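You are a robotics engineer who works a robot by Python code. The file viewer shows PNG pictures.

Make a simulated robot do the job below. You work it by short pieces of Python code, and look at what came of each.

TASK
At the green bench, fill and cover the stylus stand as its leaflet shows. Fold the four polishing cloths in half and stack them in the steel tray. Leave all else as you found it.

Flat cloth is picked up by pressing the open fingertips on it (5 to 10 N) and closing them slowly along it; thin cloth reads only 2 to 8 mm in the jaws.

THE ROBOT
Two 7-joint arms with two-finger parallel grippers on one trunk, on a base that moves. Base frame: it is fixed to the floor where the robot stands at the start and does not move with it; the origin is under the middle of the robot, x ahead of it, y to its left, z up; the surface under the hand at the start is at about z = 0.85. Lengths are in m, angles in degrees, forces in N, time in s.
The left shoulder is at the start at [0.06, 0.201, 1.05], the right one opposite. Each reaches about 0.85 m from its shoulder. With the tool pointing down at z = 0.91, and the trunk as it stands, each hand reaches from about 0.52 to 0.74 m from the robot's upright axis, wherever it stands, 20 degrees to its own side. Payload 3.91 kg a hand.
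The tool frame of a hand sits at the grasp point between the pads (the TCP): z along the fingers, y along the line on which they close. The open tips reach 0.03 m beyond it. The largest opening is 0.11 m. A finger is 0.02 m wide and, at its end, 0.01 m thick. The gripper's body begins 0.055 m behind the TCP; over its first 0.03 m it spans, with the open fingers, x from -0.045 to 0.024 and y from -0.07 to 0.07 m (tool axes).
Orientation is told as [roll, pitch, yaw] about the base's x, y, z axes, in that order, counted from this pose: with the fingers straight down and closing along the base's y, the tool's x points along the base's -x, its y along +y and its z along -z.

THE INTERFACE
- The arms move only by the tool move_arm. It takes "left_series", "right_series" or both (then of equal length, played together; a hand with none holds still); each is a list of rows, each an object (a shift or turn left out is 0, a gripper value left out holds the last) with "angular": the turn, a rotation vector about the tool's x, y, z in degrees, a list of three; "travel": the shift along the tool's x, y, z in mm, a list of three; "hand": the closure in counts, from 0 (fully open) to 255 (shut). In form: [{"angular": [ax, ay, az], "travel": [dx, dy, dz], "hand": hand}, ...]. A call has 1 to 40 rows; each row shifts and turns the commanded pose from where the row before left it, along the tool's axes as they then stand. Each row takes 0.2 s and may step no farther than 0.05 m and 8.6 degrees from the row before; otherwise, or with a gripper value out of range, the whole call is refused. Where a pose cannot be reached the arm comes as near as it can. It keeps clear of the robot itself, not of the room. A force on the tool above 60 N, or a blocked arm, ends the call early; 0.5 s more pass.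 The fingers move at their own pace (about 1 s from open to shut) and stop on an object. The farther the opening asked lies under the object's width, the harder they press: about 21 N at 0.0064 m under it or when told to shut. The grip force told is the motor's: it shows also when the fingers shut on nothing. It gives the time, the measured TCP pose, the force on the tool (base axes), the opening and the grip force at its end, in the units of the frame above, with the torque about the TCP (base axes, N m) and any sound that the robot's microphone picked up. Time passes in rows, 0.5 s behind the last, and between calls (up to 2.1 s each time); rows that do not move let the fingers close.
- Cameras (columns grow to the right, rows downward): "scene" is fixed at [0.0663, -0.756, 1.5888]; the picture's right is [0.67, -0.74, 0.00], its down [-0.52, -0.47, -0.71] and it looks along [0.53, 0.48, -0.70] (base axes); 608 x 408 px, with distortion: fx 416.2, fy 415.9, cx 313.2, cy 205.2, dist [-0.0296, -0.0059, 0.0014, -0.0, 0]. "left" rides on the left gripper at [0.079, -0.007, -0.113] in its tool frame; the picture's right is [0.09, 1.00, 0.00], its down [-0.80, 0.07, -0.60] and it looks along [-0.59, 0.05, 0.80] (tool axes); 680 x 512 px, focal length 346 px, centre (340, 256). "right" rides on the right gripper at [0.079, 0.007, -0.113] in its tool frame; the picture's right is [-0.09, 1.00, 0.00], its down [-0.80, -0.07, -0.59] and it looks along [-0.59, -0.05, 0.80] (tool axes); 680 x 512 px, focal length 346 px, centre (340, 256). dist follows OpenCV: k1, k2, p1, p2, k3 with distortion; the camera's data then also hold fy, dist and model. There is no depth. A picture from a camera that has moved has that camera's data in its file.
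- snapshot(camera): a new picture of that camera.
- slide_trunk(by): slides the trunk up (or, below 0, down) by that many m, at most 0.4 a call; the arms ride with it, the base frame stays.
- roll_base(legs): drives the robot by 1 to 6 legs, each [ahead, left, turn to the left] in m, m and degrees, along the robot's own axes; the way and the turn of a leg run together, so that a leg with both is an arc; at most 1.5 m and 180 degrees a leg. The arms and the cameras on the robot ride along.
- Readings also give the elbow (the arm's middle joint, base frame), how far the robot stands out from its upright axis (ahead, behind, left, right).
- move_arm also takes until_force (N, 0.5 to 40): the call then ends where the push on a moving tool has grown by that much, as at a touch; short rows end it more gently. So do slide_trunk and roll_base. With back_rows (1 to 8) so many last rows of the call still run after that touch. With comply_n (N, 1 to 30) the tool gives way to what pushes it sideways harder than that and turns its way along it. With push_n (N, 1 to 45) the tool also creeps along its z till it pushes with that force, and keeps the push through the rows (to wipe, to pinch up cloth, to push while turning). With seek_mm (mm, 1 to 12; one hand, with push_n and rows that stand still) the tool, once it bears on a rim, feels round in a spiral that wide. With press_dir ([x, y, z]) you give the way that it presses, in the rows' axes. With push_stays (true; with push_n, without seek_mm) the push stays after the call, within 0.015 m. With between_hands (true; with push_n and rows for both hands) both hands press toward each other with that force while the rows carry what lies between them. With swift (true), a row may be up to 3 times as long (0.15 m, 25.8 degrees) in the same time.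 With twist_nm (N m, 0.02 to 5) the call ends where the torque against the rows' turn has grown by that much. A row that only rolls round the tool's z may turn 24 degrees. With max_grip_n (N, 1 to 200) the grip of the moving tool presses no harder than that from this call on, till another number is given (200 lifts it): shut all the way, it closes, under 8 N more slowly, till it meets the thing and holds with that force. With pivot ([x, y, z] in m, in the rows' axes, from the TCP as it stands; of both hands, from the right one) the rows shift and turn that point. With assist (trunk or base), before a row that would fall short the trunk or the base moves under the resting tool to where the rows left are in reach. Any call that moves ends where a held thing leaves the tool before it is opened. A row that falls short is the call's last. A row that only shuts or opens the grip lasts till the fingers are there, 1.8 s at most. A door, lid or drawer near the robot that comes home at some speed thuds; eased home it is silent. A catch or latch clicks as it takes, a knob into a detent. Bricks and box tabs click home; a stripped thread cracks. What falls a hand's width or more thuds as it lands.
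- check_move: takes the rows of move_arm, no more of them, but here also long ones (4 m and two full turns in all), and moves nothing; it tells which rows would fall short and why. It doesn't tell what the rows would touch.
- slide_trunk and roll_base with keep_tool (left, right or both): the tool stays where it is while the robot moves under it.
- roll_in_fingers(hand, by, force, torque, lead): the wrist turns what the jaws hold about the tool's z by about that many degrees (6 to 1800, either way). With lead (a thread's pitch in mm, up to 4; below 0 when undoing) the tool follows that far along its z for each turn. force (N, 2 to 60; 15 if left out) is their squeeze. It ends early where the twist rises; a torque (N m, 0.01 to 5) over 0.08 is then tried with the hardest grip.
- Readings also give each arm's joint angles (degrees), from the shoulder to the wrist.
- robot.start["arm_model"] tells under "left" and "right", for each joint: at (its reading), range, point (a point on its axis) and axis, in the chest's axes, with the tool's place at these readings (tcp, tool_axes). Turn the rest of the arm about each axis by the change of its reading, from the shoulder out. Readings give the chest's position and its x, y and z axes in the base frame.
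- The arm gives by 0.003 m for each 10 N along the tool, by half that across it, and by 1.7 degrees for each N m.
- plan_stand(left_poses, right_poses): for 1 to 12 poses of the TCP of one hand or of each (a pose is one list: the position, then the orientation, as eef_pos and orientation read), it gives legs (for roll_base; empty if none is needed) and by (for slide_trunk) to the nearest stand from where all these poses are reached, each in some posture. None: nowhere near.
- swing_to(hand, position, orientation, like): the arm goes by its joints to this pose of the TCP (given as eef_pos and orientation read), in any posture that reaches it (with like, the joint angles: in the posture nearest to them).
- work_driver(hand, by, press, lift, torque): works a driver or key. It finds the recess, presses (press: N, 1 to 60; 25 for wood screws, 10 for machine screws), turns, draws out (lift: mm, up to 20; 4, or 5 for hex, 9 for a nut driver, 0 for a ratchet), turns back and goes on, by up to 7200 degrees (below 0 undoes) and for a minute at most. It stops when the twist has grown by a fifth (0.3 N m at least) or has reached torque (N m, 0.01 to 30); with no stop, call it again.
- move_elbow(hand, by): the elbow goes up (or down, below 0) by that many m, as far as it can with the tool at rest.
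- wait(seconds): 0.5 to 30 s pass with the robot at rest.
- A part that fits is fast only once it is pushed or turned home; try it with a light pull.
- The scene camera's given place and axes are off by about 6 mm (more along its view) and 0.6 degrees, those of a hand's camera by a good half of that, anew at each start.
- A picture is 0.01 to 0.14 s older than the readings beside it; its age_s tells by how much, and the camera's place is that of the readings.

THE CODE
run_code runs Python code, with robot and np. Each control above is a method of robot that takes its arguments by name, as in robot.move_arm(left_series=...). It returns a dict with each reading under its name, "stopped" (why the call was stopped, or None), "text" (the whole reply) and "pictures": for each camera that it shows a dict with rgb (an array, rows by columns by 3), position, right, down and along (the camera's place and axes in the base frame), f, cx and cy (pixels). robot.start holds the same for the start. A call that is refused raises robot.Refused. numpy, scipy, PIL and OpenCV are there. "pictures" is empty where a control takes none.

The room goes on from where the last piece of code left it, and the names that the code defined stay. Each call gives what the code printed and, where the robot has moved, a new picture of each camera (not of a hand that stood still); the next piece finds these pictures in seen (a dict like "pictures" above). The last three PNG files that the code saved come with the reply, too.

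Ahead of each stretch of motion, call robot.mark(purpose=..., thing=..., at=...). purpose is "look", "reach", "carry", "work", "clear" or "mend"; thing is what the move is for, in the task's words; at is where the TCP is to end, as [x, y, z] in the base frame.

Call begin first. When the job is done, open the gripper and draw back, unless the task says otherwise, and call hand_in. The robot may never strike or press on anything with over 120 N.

Request:
begin()

```text
The code runs in /workdir/runs/start0.
clock: 0.0
left_eef_pos: [0.4395, -0.0754, 1.0433]
left_orientation: [0.0, 0.1, 0.0]
left_wrist_force: [0.0, 0.0, 0.0]
left_torque: [0.0, 0.0, 0.0]
left_grip_width: 0.11
left_grasp_force: 0.0
left_joint angles: [-46.1, 43.0, -8.7, 77.2, -10.0, 73.2, 43.1]
left_elbow: [0.22, 0.13, 1.34]
right_eef_pos: [0.3474, -0.3922, 1.1305]
right_orientation: [0.1, 0.1, 0.0]
right_wrist_force: [0.0, 0.0, 0.0]
right_torque: [0.0, 0.0, 0.0]
right_grip_width: 0.11
right_grasp_force: 0.1
right_joint angles: [14.6, -2.6, -1.0, 93.3, -19.4, 84.1, -14.4]
right_elbow: [0.045, -0.314, 1.369]
trunk travel left (down, up): [-0.494, 0.096]
robot x, y, heading: [0.001, 0.0021, 0.1]
stands out: [0.49, 0.29, 0.3, 0.46]
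chest position: [0.0015, -0.0012, 1.0502]
chest axes: [[1.0, 0.0, -0.0014], [0.0, 1.0, 0.0011], [0.0014, -0.0011, 1.0]]
at 0 s; pictures: scene, right, left
```

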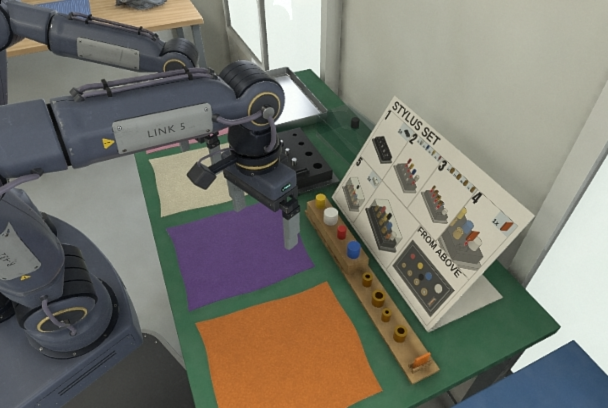

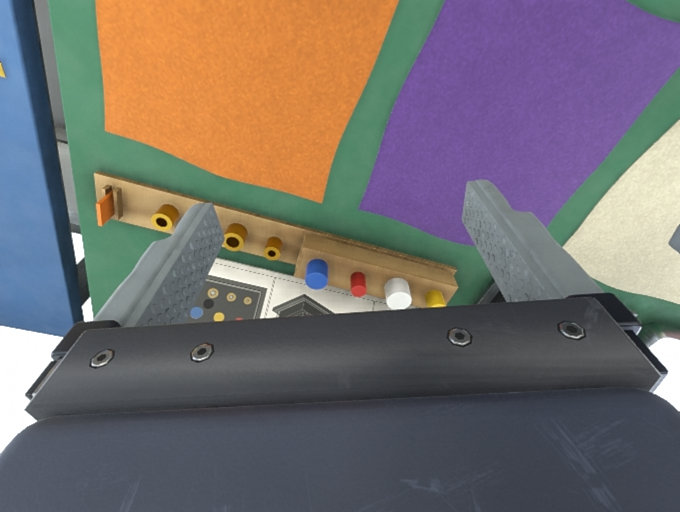

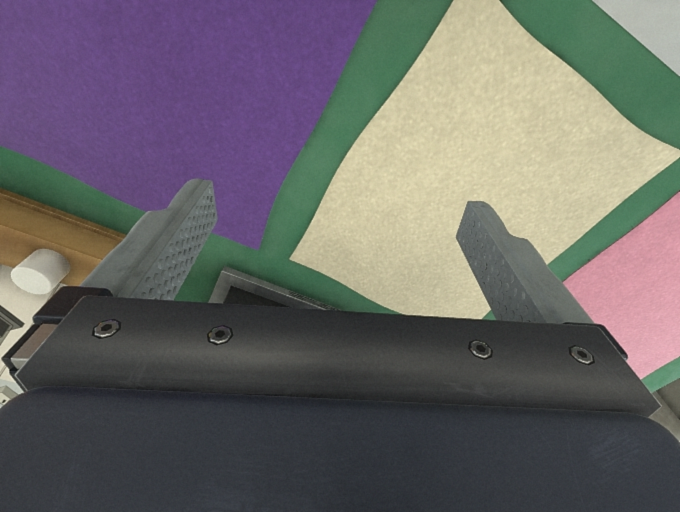

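```python
from PIL import Image
import cv2, json
print(robot.start.keys())
P=robot.start['pictures']
for k,v in P.items():
    print(k,{a:(b if a!='rgb' else b.shape) for a,b in v.items()})
def crop(img,box,s,name):
    im=Image.fromarray(img).crop(box); im=im.resize((int(im.width*s),int(im.height*s)),Image.BICUBIC); im.save(name)
crop(P['scene']['rgb'],(320,85,545,340),5,'a.png')
crop(P['scene']['rgb'],(220,50,400,230),6,'b.png')
crop(P['scene']['rgb'],(290,180,460,400),5,'c.png')
print(robot.start['arm_model'])
```

```text
dict_keys(['stopped', 'text', 'clock', 'left_eef_pos', 'left_orientation', 'left_wrist_force', 'left_torque', 'left_grip_width', 'left_grasp_force', 'left_joint angles', 'left_elbow', 'right_eef_pos', 'right_orientation', 'right_wrist_force', 'right_torque', 'right_grip_width', 'right_grasp_force', 'right_joint angles', 'right_elbow', 'trunk travel left (down, up)', 'robot x, y, heading', 'stands out', 'chest position', 'chest axes', 'pictures', 'arm_model'])
scene {'position': array([ 0.0663, -0.756 ,  1.5888]), 'right': array([ 0.669 , -0.7433,  0.    ]), 'down': array([-0.5212, -0.4691, -0.7129]), 'along': array([ 0.5299,  0.4769, -0.7013]), 'f': 416.2, 'cx': 313.2, 'cy': 205.2, 'fy': 415.9, 'dist': array([-0.0296, -0.0059,  0.0014, -0.    ,  0.    ]), 'model': 'radial', 'age_s': 0.053, 'rgb': (408, 608, 3)}
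right {'position': array([ 0.2693, -0.3854,  1.2426]), 'right': array([0.0867, 0.9963, 0.0017]), 'down': array([ 0.8014, -0.0707,  0.5939]), 'along': array([ 0.5918, -0.0502, -0.8046]), 'f': 345.7, 'cx': 340.0, 'cy': 256.0, 'age_s': 0.042, 'rgb': (512, 680, 3)}
left {'position': array([ 0.3611, -0.0826,  1.1567]), 'right': array([-0.0902,  0.9959,  0.0011]), 'down': array([0.8009, 0.0719, 0.5944]), 'along': array([ 0.592 ,  0.0545, -0.8042]), 'f': 345.7, 'cx': 340.0, 'cy': 256.0, 'age_s': 0.033, 'rgb': (512, 680, 3)}
{'left': {'at': [-46.13, 43.03, -8.66, 77.21, -9.97, 73.15, 43.12], 'range': [[-129.0, 129.0], [-84.0, 118.0], [-147.0, 147.0], [2.0, 152.0], [-164.0, 164.0], [-115.0, 115.0], [-172.0, 172.0]], 'point': [[0.0587, 0.1472, -0.151], [0.0585, 0.2026, 0.0001], [0.1063, 0.1812, 0.0869], [0.2179, 0.1314, 0.2895], [0.2877, 0.0661, 0.2608], [0.4361, -0.0728, 0.1998], [0.4362, -0.0729, 0.1298]], 'axis': [[-0.0013, 0.3439, 0.939], [0.7213, 0.6507, -0.2373], [-0.4716, 0.2105, -0.8563], [0.6367, 0.7531, -0.1655], [-0.6993, 0.6544, 0.2875], [0.6834, 0.7301, 0.0003], [-0.002, 0.0014, 1.0]], 'slides': [False, False, False, False, False, False, False], 'tcp': [0.4365, -0.0731, -0.0052], 'tool_axes': [[-1.0, -0.0003, -0.002], [-0.0003, 1.0, -0.0014], [0.002, -0.0014, -1.0]]}, 'right': {'at': [14.61, -2.59, -0.97, 93.27, -19.42, 84.07, -14.42], 'range': [[-129.0, 129.0], [-84.0, 118.0], [-147.0, 147.0], [2.0, 152.0], [-164.0, 164.0], [-115.0, 115.0], [-172.0, 172.0]], 'point': [[0.0587, -0.1452, -0.1507], [0.0585, -0.2002, 0.0005], [0.0539, -0.2338, 0.0961], [0.0432, -0.312, 0.3191], [0.1394, -0.3368, 0.309], [0.3438, -0.3895, 0.2874], [0.3439, -0.3896, 0.2174]], 'axis': [[0.0013, 0.3419, -0.9398], [0.2518, 0.9093, 0.3312], [-0.0452, -0.3308, 0.9426], [0.2681, 0.905, 0.3304],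 [0.9633, -0.2483, -0.1016], [0.2496, 0.9684, -0.0004], [0.0015, -0.0008, -1.0]], 'slides': [False, False, False, False, False, False, False], 'tcp': [0.3441, -0.3897, 0.0824], 'tool_axes': [[-1.0, 0.0007, -0.0016], [0.0007, 1.0, -0.0008], [0.0015, -0.0008, -1.0]]}}
at 0 s; pictures: a.png, b.png, c.png
```

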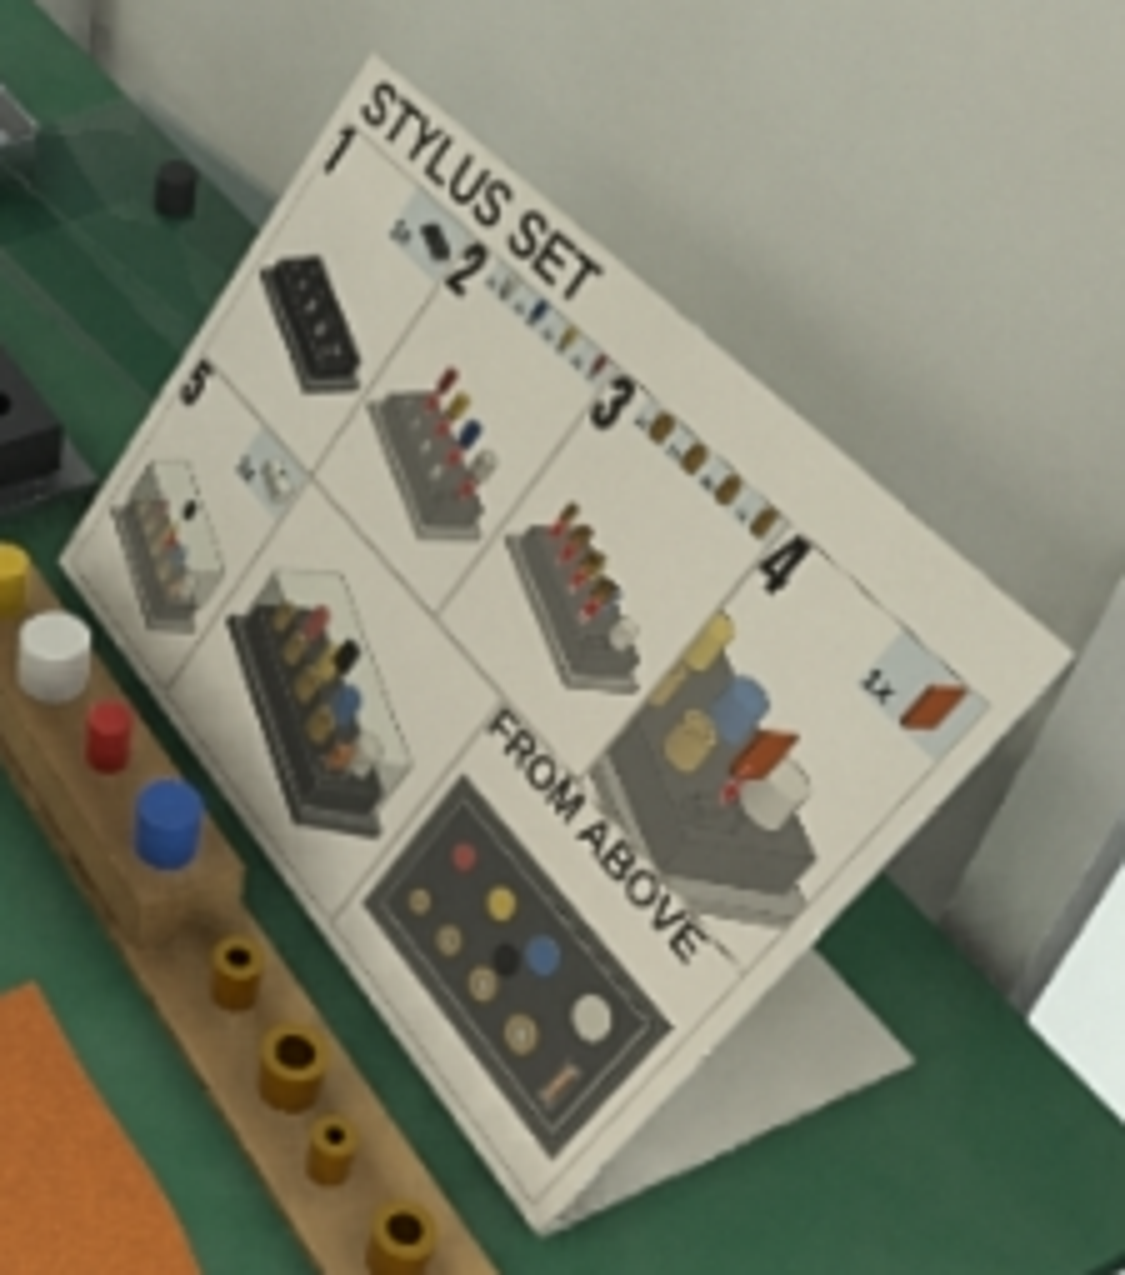

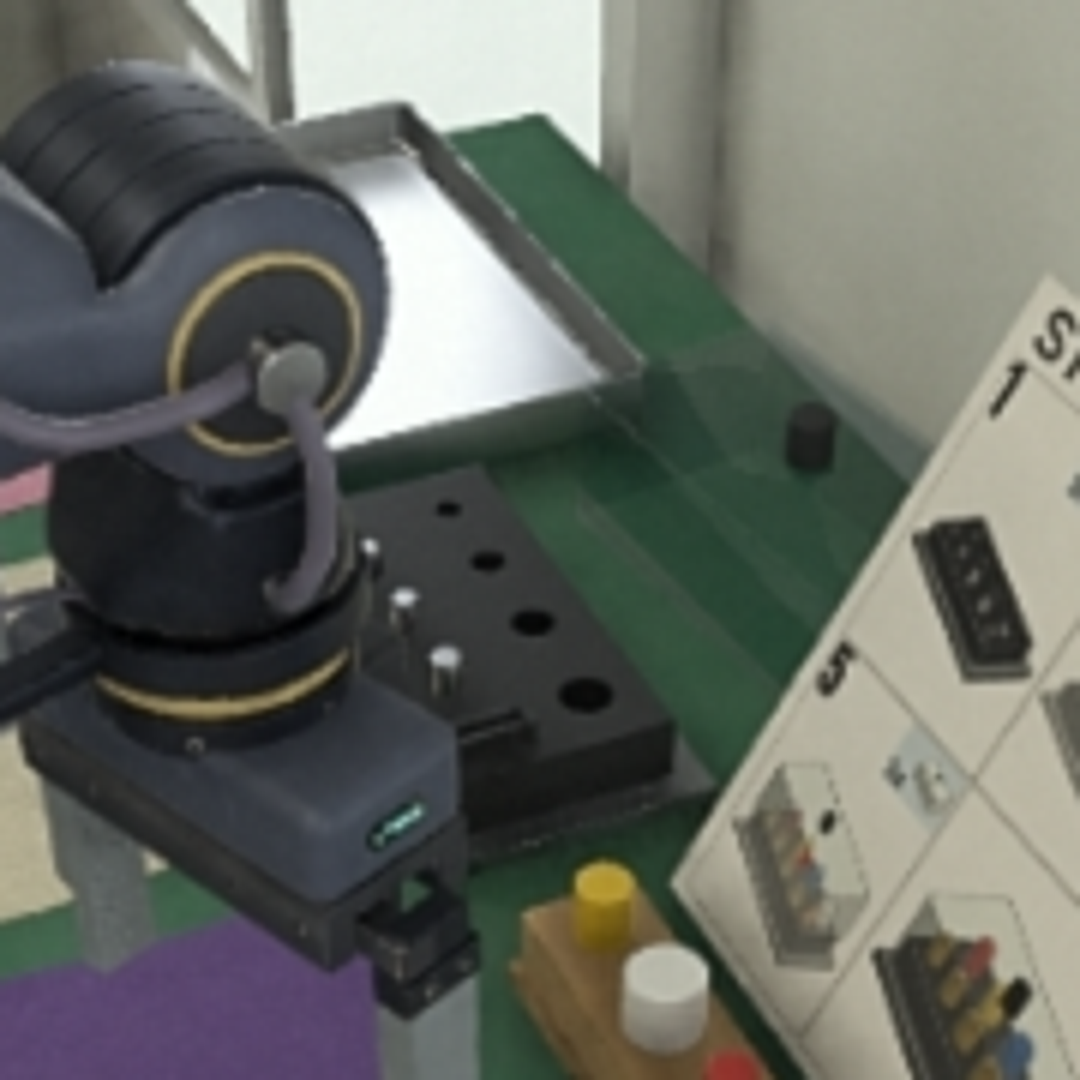

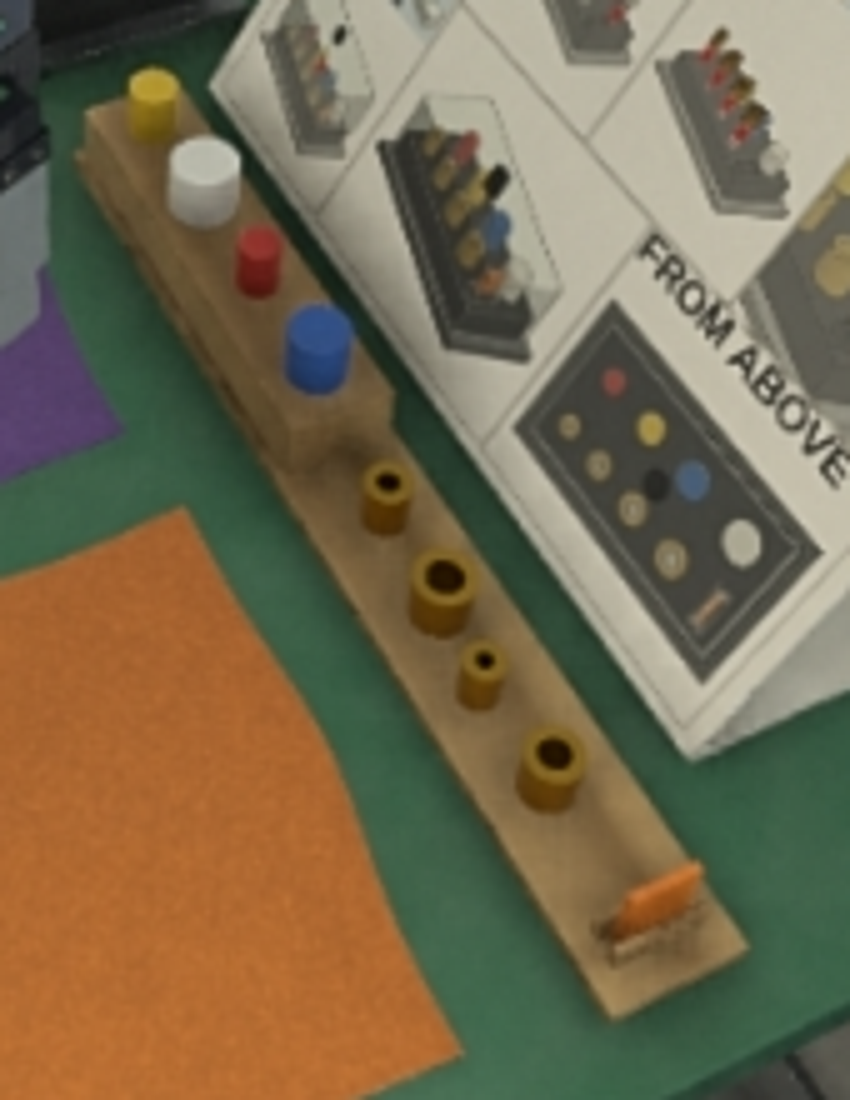

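```python
def ray(c,u,v):
    if 'dist' in c:
        K=np.array([[c['f'],0,c['cx']],[0,c['fy'],c['cy']],[0,0,1]])
        x,y=cv2.undistortPoints(np.array([[[u,v]]],float),K,np.array(c['dist'],float))[0,0]
    else:
        x,y=(u-c['cx'])/c['f'],(v-c['cy'])/c['f']
    d=x*np.array(c['right'])+y*np.array(c['down'])+np.array(c['along'])
    return np.array(c['position']),d/np.linalg.norm(d)
def onz(c,u,v,z):
    o,d=ray(c,u,v); return o+d*(z-o[2])/d[2]
def proj(c,X):
    X=np.asarray(X,float); D=X-np.array(c['position'])
    z=D@np.array(c['along']); x=D@np.array(c['right'])/z; y=D@np.array(c['down'])/z
    if 'dist' in c:
        k1,k2,p1,p2,k3=c['dist']; r2=x*x+y*y; g=1+k1*r2+k2*r2*r2+k3*r2**3
        x,y=x*g+2*p1*x*y+p2*(r2+2*x*x), y*g+p1*(r2+2*y*y)+2*p2*x*y
    return np.stack([c['cx']+c['f']*x,c['cy']+c.get('fy',c['f'])*y],-1)
def tri(obs):
    A=np.zeros((3,3));b=np.zeros(3)
    for c,u,v in obs:
        o,d=ray(c,u,v);M=np.eye(3)-np.outer(d,d);A+=M;b+=M@o
    X=np.linalg.solve(A,b)
    return X,[np.round(proj(c,X)-[u,v],1) for c,u,v in obs]
def snap(cam,n=1):
    L=[robot.snapshot(camera=cam)['pictures'][cam] for i in range(n)]
    c=dict(L[-1]); c['rgb']=np.mean([l['rgb'].astype(float) for l in L],0).round().astype(np.uint8); return c
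def ortho(c,x0,x1,y0,y1,z,res,name=None,grid=0.05):
    xs=np.arange(x1,x0,-res); ys=np.arange(y1,y0,-res)
    X,Y=np.meshgrid(xs,ys,indexing='ij')
    pts=np.stack([X,Y,np.full_like(X,z)],-1)
    uv=proj(c,pts).astype(np.float32)
    im=cv2.remap(c['rgb'],uv[...,0],uv[...,1],cv2.INTER_CUBIC)
    if grid:
        im=im.copy()
        for gx in np.arange(np.ceil(x0/grid)*grid,x1,grid):
            r=int(round((x1-gx)/res)); cv2.putText(im,'%.2f'%gx,(0,r),0,0.4,(255,255,0),1)
            for gy in np.arange(np.ceil(y0/grid)*grid,y1,grid):
                cc=int(round((y1-gy)/res)); cv2.drawMarker(im,(cc,r),(0,255,255),cv2.MARKER_CROSS,5,1)
        for gy in np.arange(np.ceil(y0/grid)*grid,y1,grid):
            cc=int(round((y1-gy)/res)); cv2.putText(im,'%.2f'%gy,(cc-15,12),0,0.35,(255,255,0),1)
    if name: Image.fromarray(im).save(name)
    return im
S0=snap('scene',8); R0=snap('right',4); L0=snap('left',4)
print(robot.snapshot(camera='scene')['text'])
ortho(S0,0.1,1.0,-0.8,0.7,0.85,0.001,'a.png')
# leaflet
src=np.float32([[320+372/5,85+52/5],[320+1073/5,85+655/5],[320+543/5,85+1235/5],[320+60/5,85+563/5]])-0.4
Hh=cv2.getPerspectiveTransform(src,np.float32([[0,0],[1400,0],[1400,1000],[0,1000]]))
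Image.fromarray(cv2.warpPerspective(S0['rgb'],Hh,(1400,1000),flags=cv2.INTER_LANCZOS4)).save('b.png')
crop(R0['rgb'],(80,150,480,340),3.5,'c.png')
```

```text
taken
at 0 s; pictures: a.png, b.png, c.png
```

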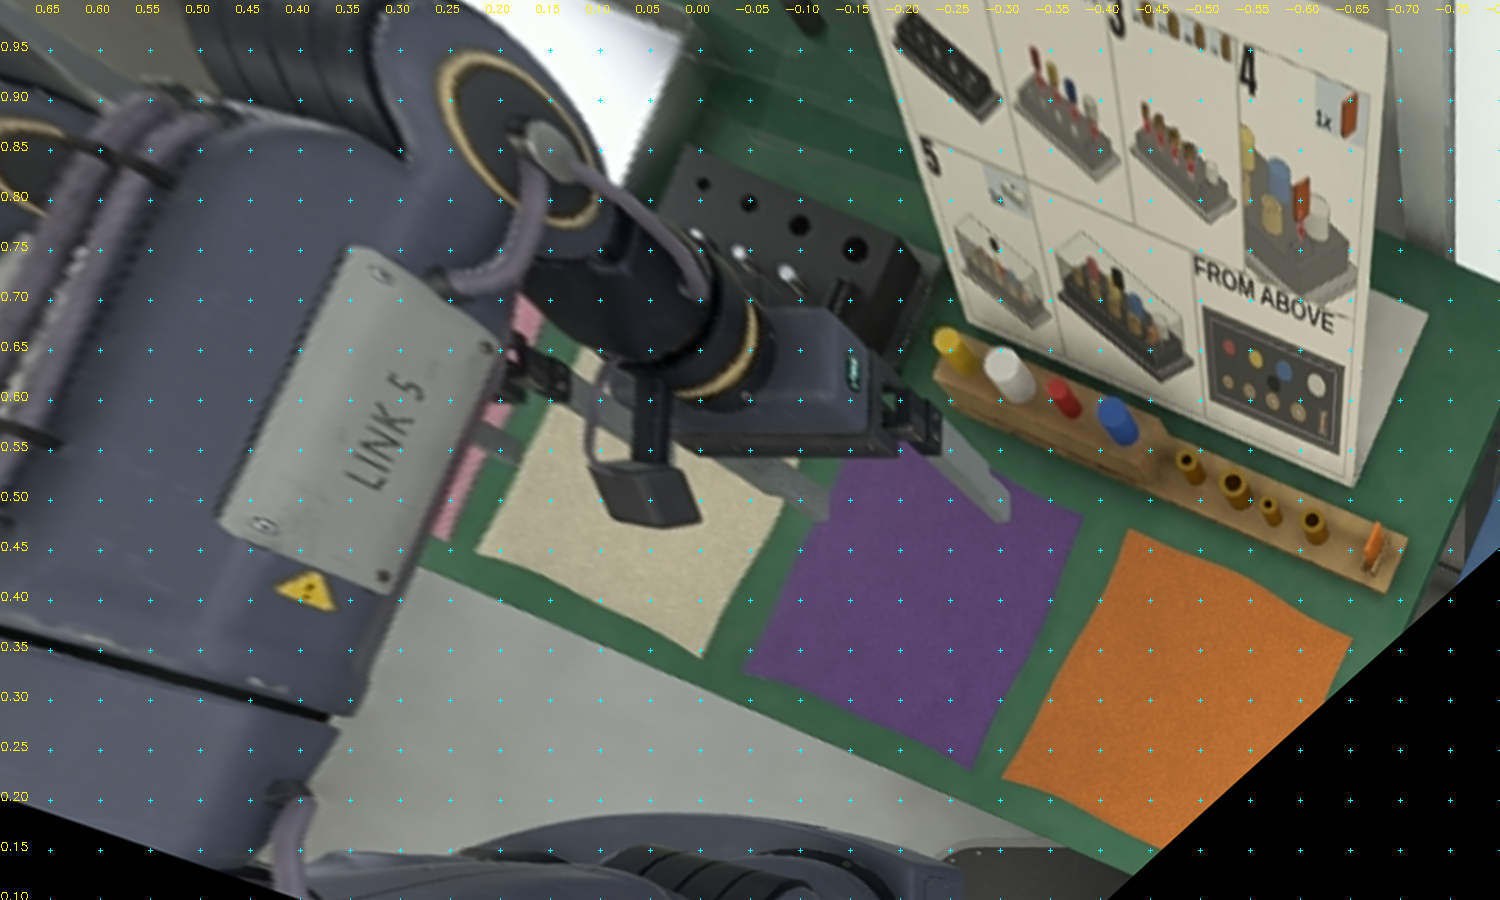

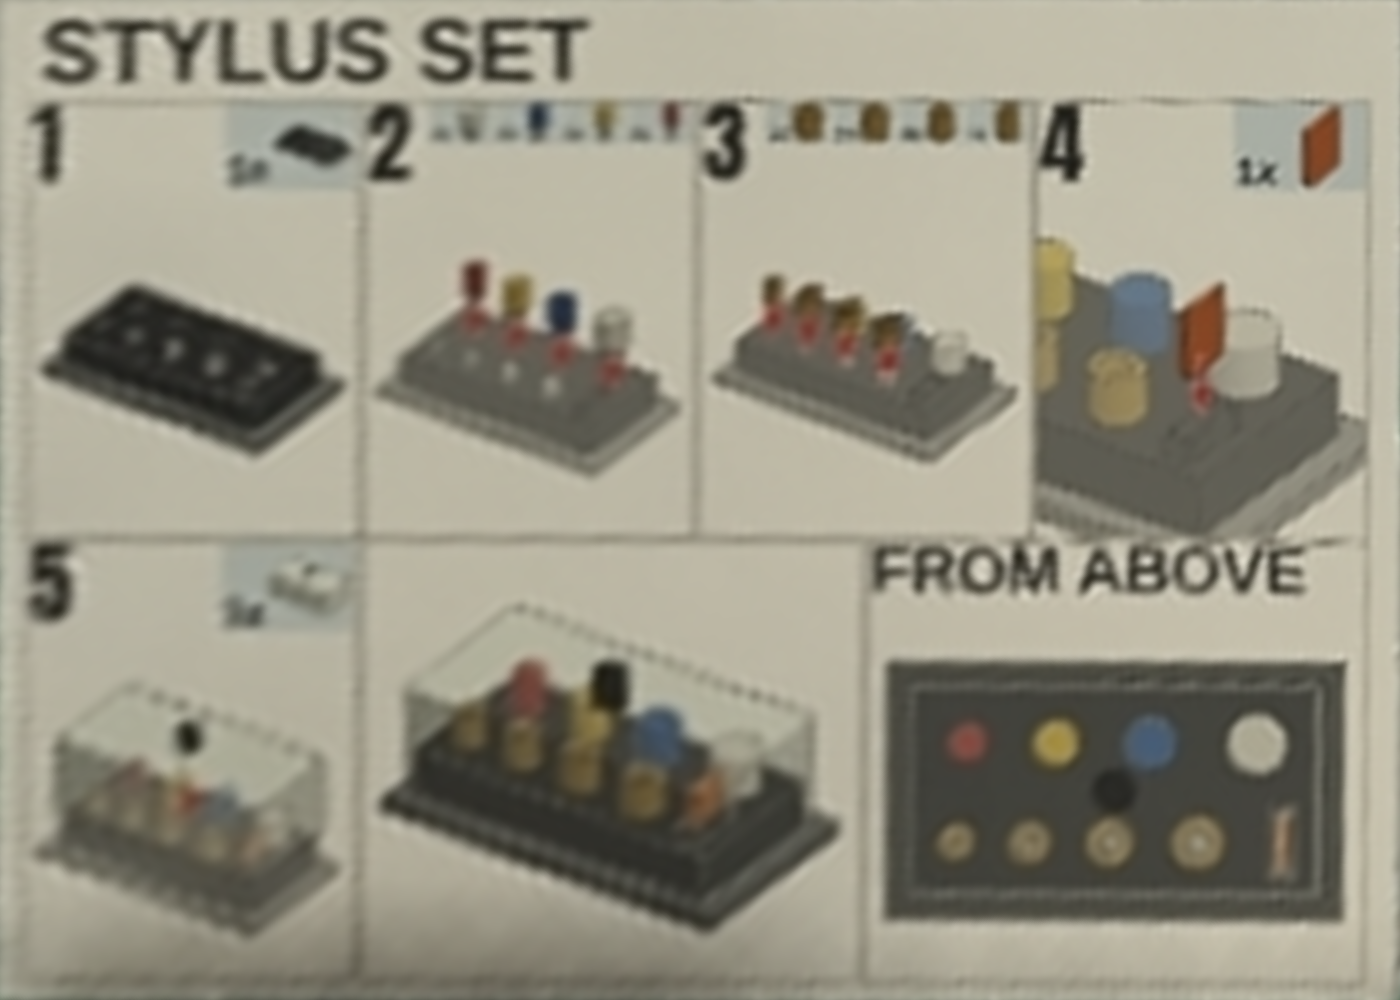

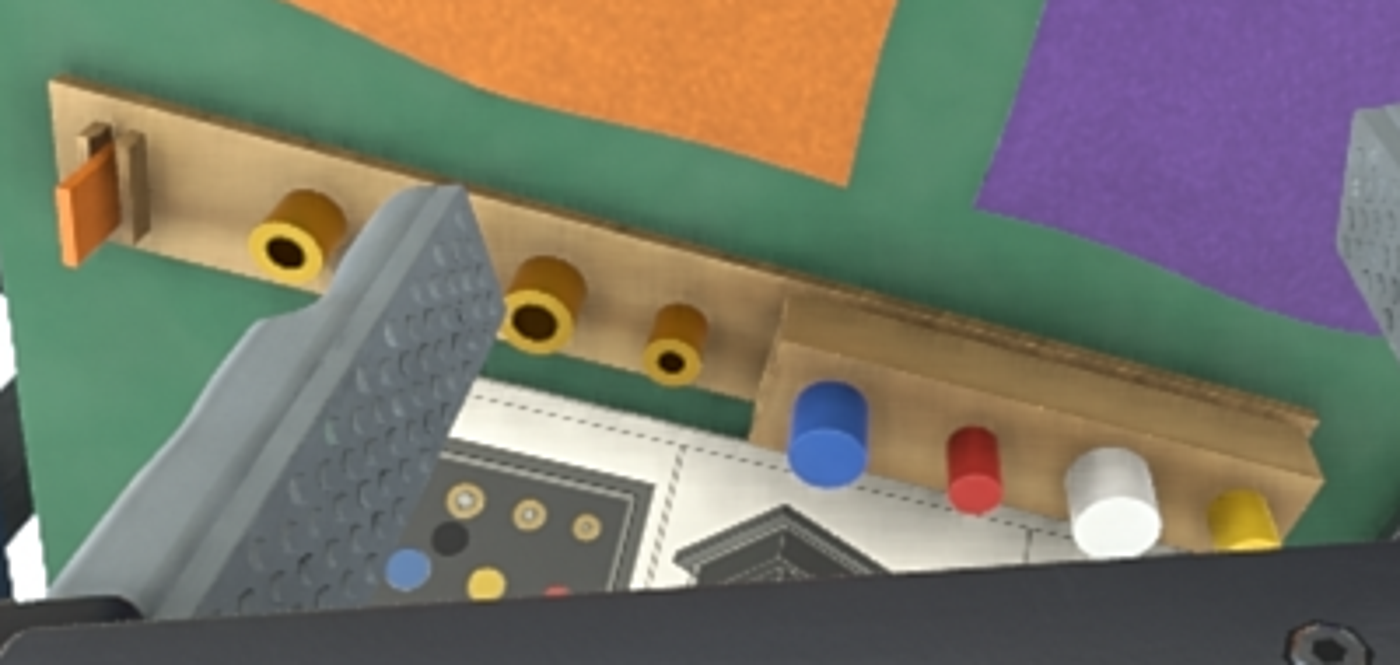

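```python
from scipy.spatial.transform import Rotation as Rot
from scipy.optimize import least_squares
crop(S0['rgb'],(0,140,260,408),4,'a.png')
crop(S0['rgb'],(400,240,608,408),5,'b.png')
TH=np.radians(-23)
eu=np.array([np.cos(TH),np.sin(TH),0]); ev=np.array([-np.sin(TH),np.cos(TH),0]); ez=np.array([0,0,1.])
def B(u,v,z): return u*eu+v*ev+z*ez
def uvz(p): p=np.asarray(p); return np.stack([p@eu,p@ev,p@ez],-1)
for n,(a,b) in dict(blue=((353,246),(316.6,281.6)),red=((342,228),(358.5,291)),white=((331,213),(399,299)),s1=((367.5,276.5),(272,253)),s2=((379,295.5),(234,241.5)),s4=((400.5,331),(162,222)),oc=((326.5,281.5),(322.5,203)),oc2=((382.5,391),(104.5,130)),pc=((314.5,266),(359,209)),rk=((439.5,369),(95,173))).items():
    X,e=tri([(S0,*a),(R0,*b)]); print(n,uvz(X).round(4),e)
for p in [(137,160),(160,265),(190,380),(559,326),(500,262),(310,69),(296,72)]:
    print(p,uvz(onz(S0,*p,0.85)).round(3))
for p in [(430,331),(332,197.5),(503,297)]:
    print('leaf',p,uvz(onz(S0,*p,0.85)).round(3))
for p in [(294.6,135),(301,143.5),(308.6,153.6),(317.6,165.6),(299.5,128),(332,170)]:
    print('stand',p,uvz(onz(S0,*p,0.89)).round(3))
for p in [(287,67),(327.5,111),(276,125)]:
    print('tray',p,uvz(onz(S0,*p,0.875)).round(3))
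print('knob',[uvz(onz(S0,355,120,z)).round(3) for z in (0.93,0.96,0.99)])
for z in (0.2,0.3,0.4): print(z,onz(S0,152,335,z).round(3),onz(S0,185,372,z).round(3))
print(robot.plan_stand(right_poses=[list(B(0.73,0.28,0.93))+[0,0,-23],list(B(0.665,-0.45,0.90))+[0,0,-23]]))
```

```text
blue [ 0.6741 -0.1908  0.9121] [array([ 0.5, -1.2]), array([-0.6, -2.2])]
red [ 0.6777 -0.1334  0.9081] [array([ 0.2, -0.7]), array([-0.4, -1.2])]
white [ 0.6805 -0.0742  0.9004] [array([ 0.2, -0.9]), array([-0.6, -1.5])]
s1 [ 0.6771 -0.2519  0.8758] [array([ 0.3, -0.5]), array([-0.2, -1. ])]
s2 [ 0.6748 -0.3017  0.8751] [array([ 0.3, -0.5]), array([-0.1, -0.9])]
s4 [ 0.6687 -0.3878  0.8802] [array([ 0.5, -0.7]), array([-0.2, -1.3])]
oc [ 0.6055 -0.2054  0.8402] [array([ 0.2, -0.3]), array([-0.1, -0.6])]
oc2 [ 0.5876 -0.4608  0.8522] [array([ 0.2, -0.1]), array([-0. , -0.3])]
pc [ 0.5991 -0.1574  0.8409] [array([ 0.1, -0.2]), array([-0. , -0.4])]
rk [ 0.6751 -0.4784  0.851 ] [array([-9.8,  9.9]), array([ 0.1, 20.4])]
(137, 160) [0.295 0.392 0.85 ]
(160, 265) [ 0.286 -0.017  0.85 ]
(190, 380) [ 0.287 -0.299  0.85 ]
(559, 326) [ 0.97  -0.503  0.85 ]
(500, 262) [ 0.976 -0.33   0.85 ]
(310, 69) [0.977 0.689 0.85 ]
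(296, 72) [0.919 0.689 0.85 ]
leaf (430, 331) [ 0.732 -0.401  0.85 ]
leaf (332, 197.5) [0.73  0.016 0.85 ]
leaf (503, 297) [ 0.917 -0.403  0.85 ]
stand (294.6, 135) [0.731 0.259 0.89 ]
stand (301, 143.5) [0.731 0.214 0.89 ]
stand (308.6, 153.6) [0.731 0.162 0.89 ]
stand (317.6, 165.6) [0.731 0.105 0.89 ]
stand (299.5, 128) [0.758 0.286 0.89 ]
stand (332, 170) [0.757 0.072 0.89 ]
tray (287, 67) [0.885 0.694 0.875]
tray (327.5, 111) [0.886 0.357 0.875]
tray (276, 125) [0.708 0.352 0.875]
knob [array([0.895, 0.201, 0.93 ]), array([0.87 , 0.162, 0.96 ]), array([0.846, 0.122, 0.99 ])]
0.2 [0.224 0.174 0.2  ] [ 0.224 -0.028  0.2  ]
0.3 [0.213 0.107 0.3  ] [ 0.212 -0.081  0.3  ]
0.4 [0.202 0.04  0.4  ] [ 0.201 -0.133  0.4  ]
{'stopped': None, 'text': 'legs: [[0.225, 0.0, 0.0], [0.0, 0.0, 15.0]]\nby: -0.1', 'legs': [[0.225, 0.0, 0.0], [0.0, 0.0, 15.0]], 'by': -0.1, 'pictures': {}}
at 0 s; pictures: scene, a.png, b.png
```

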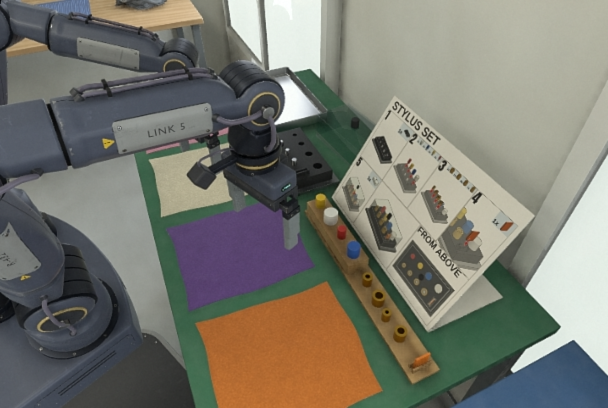

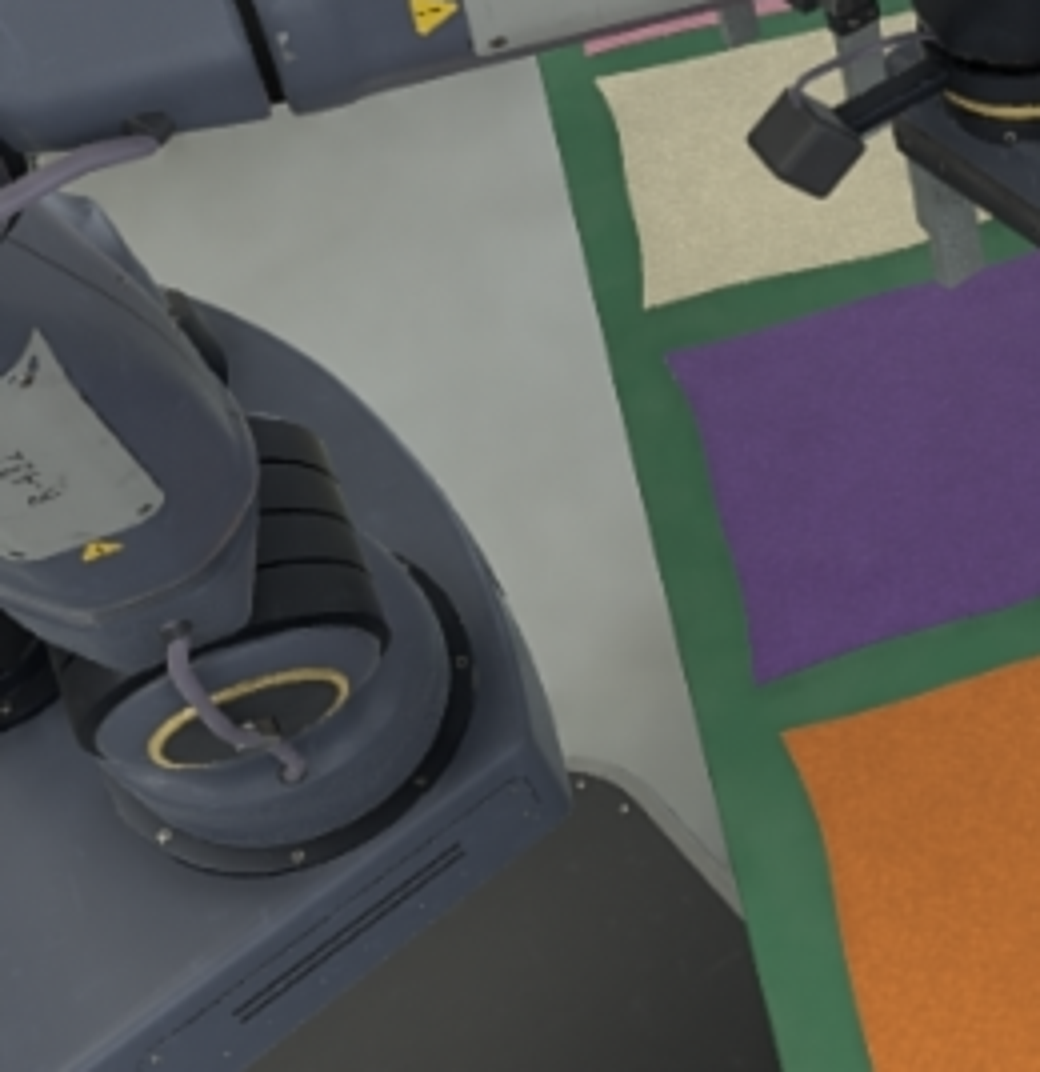

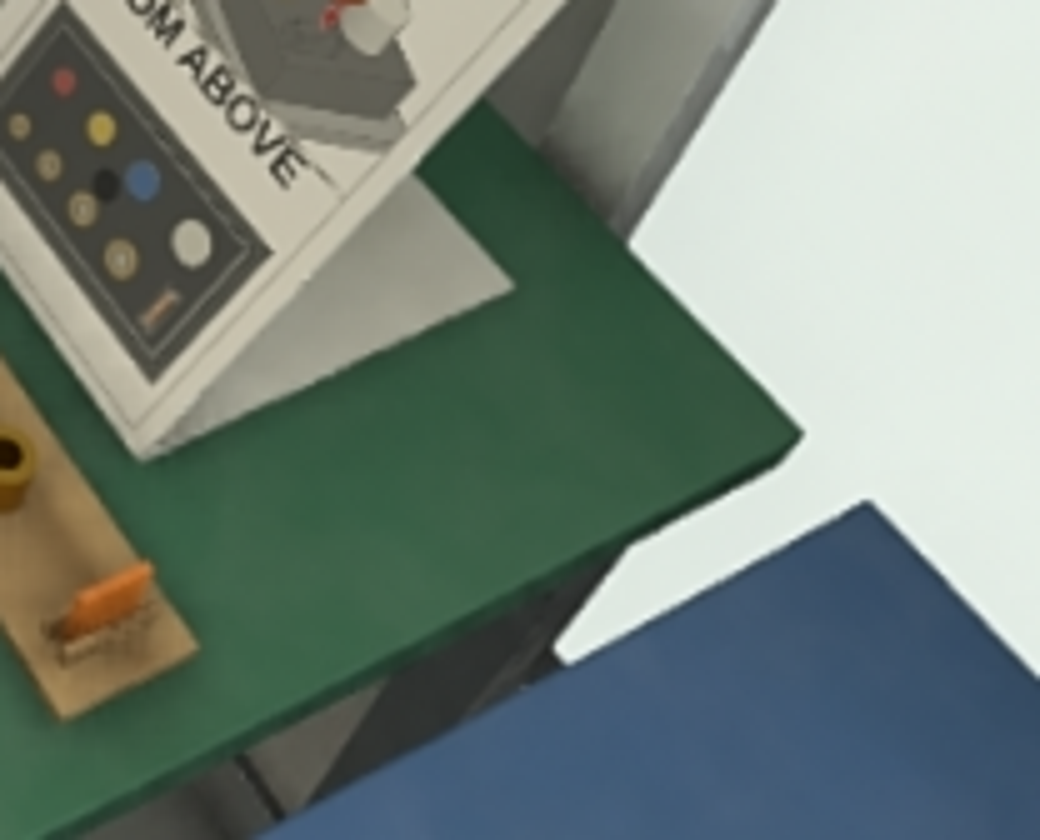

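```python
AM=robot.start['arm_model']
ST=dict(robot.start)
def chestT(st):
    return np.array(st['chest axes']).T, np.array(st['chest position'])
def fk(h,q,full=False):
    m=AM[h]; R=np.eye(3); t=np.zeros(3); pts=[]
    for i in range(7):
        a=np.array(m['axis'][i]); a=a/np.linalg.norm(a); p=np.array(m['point'][i])
        pts.append(R@p+t)
        Ri=Rot.from_rotvec(a*np.radians(q[i]-m['at'][i])).as_matrix()
        t=R@(p-Ri@p)+t; R=R@Ri
    T=R@np.array(m['tcp'])+t; Rt=R@np.array(m['tool_axes']).T
    return (T,Rt,pts) if full else (T,Rt)
R00=np.diag([-1.,1,-1])
def Rof(o): return Rot.from_euler('xyz',o,degrees=True).as_matrix()@R00
def oof(R): return Rot.from_matrix(R@R00.T).as_euler('xyz',degrees=True)
def ik(h,p,R,q0):
    lo,hi=np.array(AM[h]['range']).T
    def f(q):
        T,Rt=fk(h,q); return np.r_[(T-p)*1000,Rot.from_matrix(Rt@R.T).as_rotvec()*300,(q-q0)*0.005]
    s=least_squares(f,np.clip(q0,lo+3,hi-3),bounds=(lo+2,hi-2)); return s.x,np.linalg.norm(s.fun[:6])
for h in ('left','right'):
    T,Rt,pts=fk(h,AM[h]['at'],True); print(h,np.linalg.norm(pts[3]-pts[1]),np.linalg.norm(pts[5]-pts[3]),np.linalg.norm(T-pts[5]))
for x in (0.25,0.3,0.35,0.4,0.5,0.6,0.66,0.68,0.7):
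    q,e=ik('right',np.array([x,-0.2,-0.15]),R00,np.array(AM['right']['at'])); print(x,q.round(0),round(e,2))
n=np.array([0,-0.342,0.94]); p0=np.array([0.06,-0.146,0.8995])
print(proj(S0,p0))
for px in [(128,313),(130,330),(125,290),(110,258),(90,235),(60,217),(30,408),(62,358),(117,305),(142,342),(62,408)]:
    o,d=ray(S0,*px); print(px,(o+d*((p0-o)@n)/(d@n)).round(3))
crop(S0['rgb'],(60,250,200,408),7,'a.png')
print(robot.check_move(right_series=[dict(travel=[0,100,220])])['text'])
print(robot.check_move(right_series=[dict(travel=[50,190,260])])['text'])
```

```text
left 0.33797952600712367 0.3120175796329431 0.20500060975519074
right 0.3379930324725644 0.31204406740074386 0.20500031707292551
0.25 [ -3.  10.   3. 145. -39.  34.  40.] 0.0
0.3 [ -5.  16.  -1. 135. -36.  36.  35.] 0.0
0.35 [ -6.  22.  -2. 126. -32.  38.  30.] 0.0
0.4 [ -5.  27.  -3. 116. -29.  42.  25.] 0.0
0.5 [ -4.  39.  -3.  94. -24.  51.  18.] 0.0
0.6 [ -3.  53.  -2.  66. -21.  63.  12.] 0.0
0.66 [ -2.  64.  -1.  43. -20.  74.   8.] 0.0
0.68 [ -2.  70.  -1.  33. -19.  79.   6.] 0.0
0.7 [ -2.  78.  -1.  16. -19.  87.   3.] 0.0
[ 69.34479606 316.48904431]
(128, 313) [ 0.142 -0.205  0.878]
(130, 330) [ 0.126 -0.233  0.868]
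(125, 290) [ 0.164 -0.165  0.893]
(110, 258) [ 0.18  -0.094  0.919]
(90, 235) [ 0.178 -0.029  0.942]
(60, 217) [0.155 0.039 0.967]
(30, 408) [-0.068 -0.236  0.867]
(62, 358) [ 0.012 -0.2    0.88 ]
(117, 305) [ 0.135 -0.18   0.887]
(142, 342) [ 0.129 -0.264  0.857]
(62, 408) [-0.031 -0.268  0.855]
every row is in reach
every row is in reach
at 0 s; pictures: scene, a.png
```

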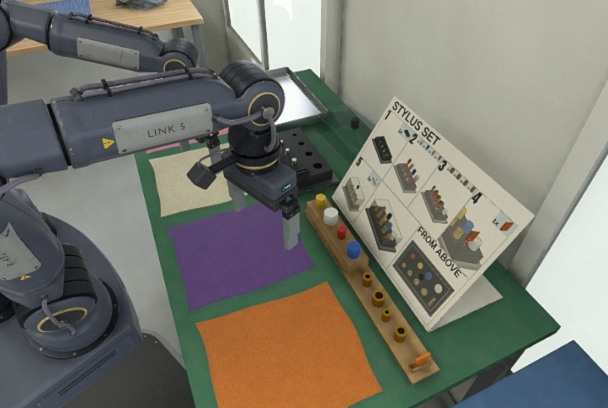

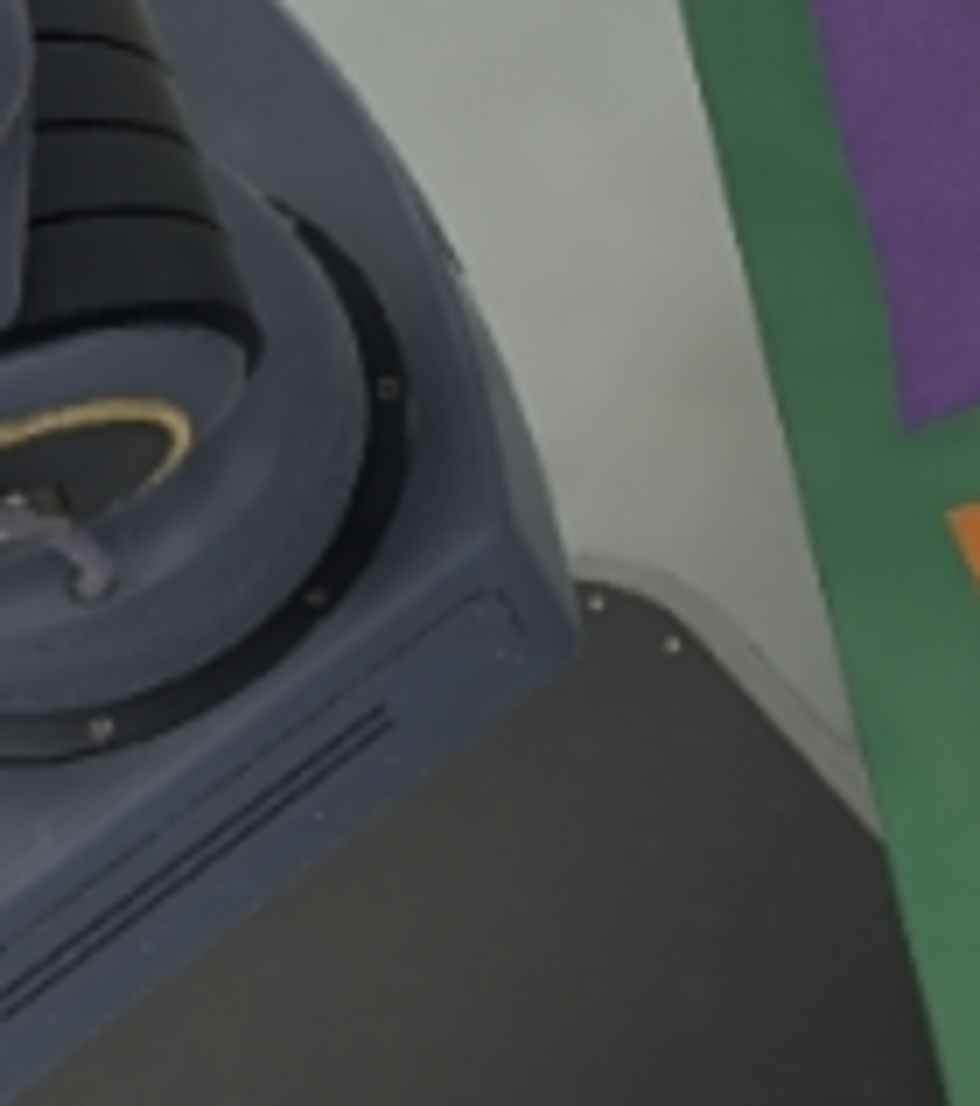

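```python
def upd(r):
    for k,v in r.items():
        if k not in('pictures','text','stopped'): ST[k]=v
    return r
def pose(h): return np.array(ST[h+'_eef_pos']),Rof(ST[h+'_orientation'])
def Rb(yaw=0,tilt=0,roll=0):
    # bench-aligned tool: tilt>0 fingers point away along the yawed heading
    return (Rot.from_euler('z',np.degrees(TH)+yaw,degrees=True)*Rot.from_euler('y',-tilt,degrees=True)*Rot.from_euler('x',roll,degrees=True)).as_matrix()@R00
def show(r,hs=('right',)):
    print('t',r.get('clock'),'stopped:',r['stopped'])
    for h in hs:
        p,R=pose(h)
        print(h,'uvz',uvz(p).round(4),'ori',ST[h+'_orientation'],'F',uvz(np.array(ST[h+'_wrist_force'])).round(1),'T',uvz(np.array(ST[h+'_torque'])).round(2),'w',ST[h+'_grip_width'],'g',ST[h+'_grasp_force'],'q',ST[h+'_joint angles'])
    for l in r['text'].split('\n'):
        if not any(l.startswith(k) for k in ('left_','right_','clock','trunk travel','robot x','stands out','chest ')): print('  |',l)
def roll_to(du,dv,turn=0,**kw):
    d=du*eu+dv*ev; a=np.radians(ST['robot x, y, heading'][2])
    leg=[d[0]*np.cos(a)+d[1]*np.sin(a),-d[0]*np.sin(a)+d[1]*np.cos(a),turn]
    return upd(robot.roll_base(legs=[[float(x) for x in leg]],**kw))
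robot.mark(purpose='reach',thing='white stylus',at=list(B(0.675,-0.075,0.92)))
r=roll_to(0.03,0.10); print(r['text'])
```

```text
clock: 4.6
left_eef_pos: [0.4927, -0.0117, 1.0436]
left_orientation: [0.1, 0.1, 0.0]
left_wrist_force: [0.1, 0.0, 0.1]
left_torque: [0.0, 0.01, 0.0]
left_grip_width: 0.11
left_grasp_force: 0.1
left_joint angles: [-46.1, 43.1, -8.7, 77.0, -10.0, 73.4, 43.1]
left_elbow: [0.273, 0.193, 1.339]
right_eef_pos: [0.4003, -0.3283, 1.1306]
right_orientation: [0.1, 0.1, 0.0]
right_wrist_force: [0.0, -0.1, -0.3]
right_torque: [0.0, 0.0, 0.0]
right_grip_width: 0.11
right_grasp_force: 0.0
right_joint angles: [14.6, -2.5, -1.0, 93.2, -19.4, 84.2, -14.5]
right_elbow: [0.098, -0.25, 1.369]
trunk travel left (down, up): [-0.494, 0.096]
robot x, y, heading: [0.0528, 0.0654, -0.0]
stands out: [0.49, 0.29, 0.3, 0.46]
chest position: [0.0543, 0.0628, 1.0502]
chest axes: [[1.0, 0.0, -0.0014], [0.0, 1.0, 0.0011], [0.0014, -0.0011, 1.0]]
stops so far: 1
stopped in leg 1: the robot was blocked (the scanner: something stands in the base's way); the commanded pose is now the measured one
at 5 s; pictures: scene, right, left
```

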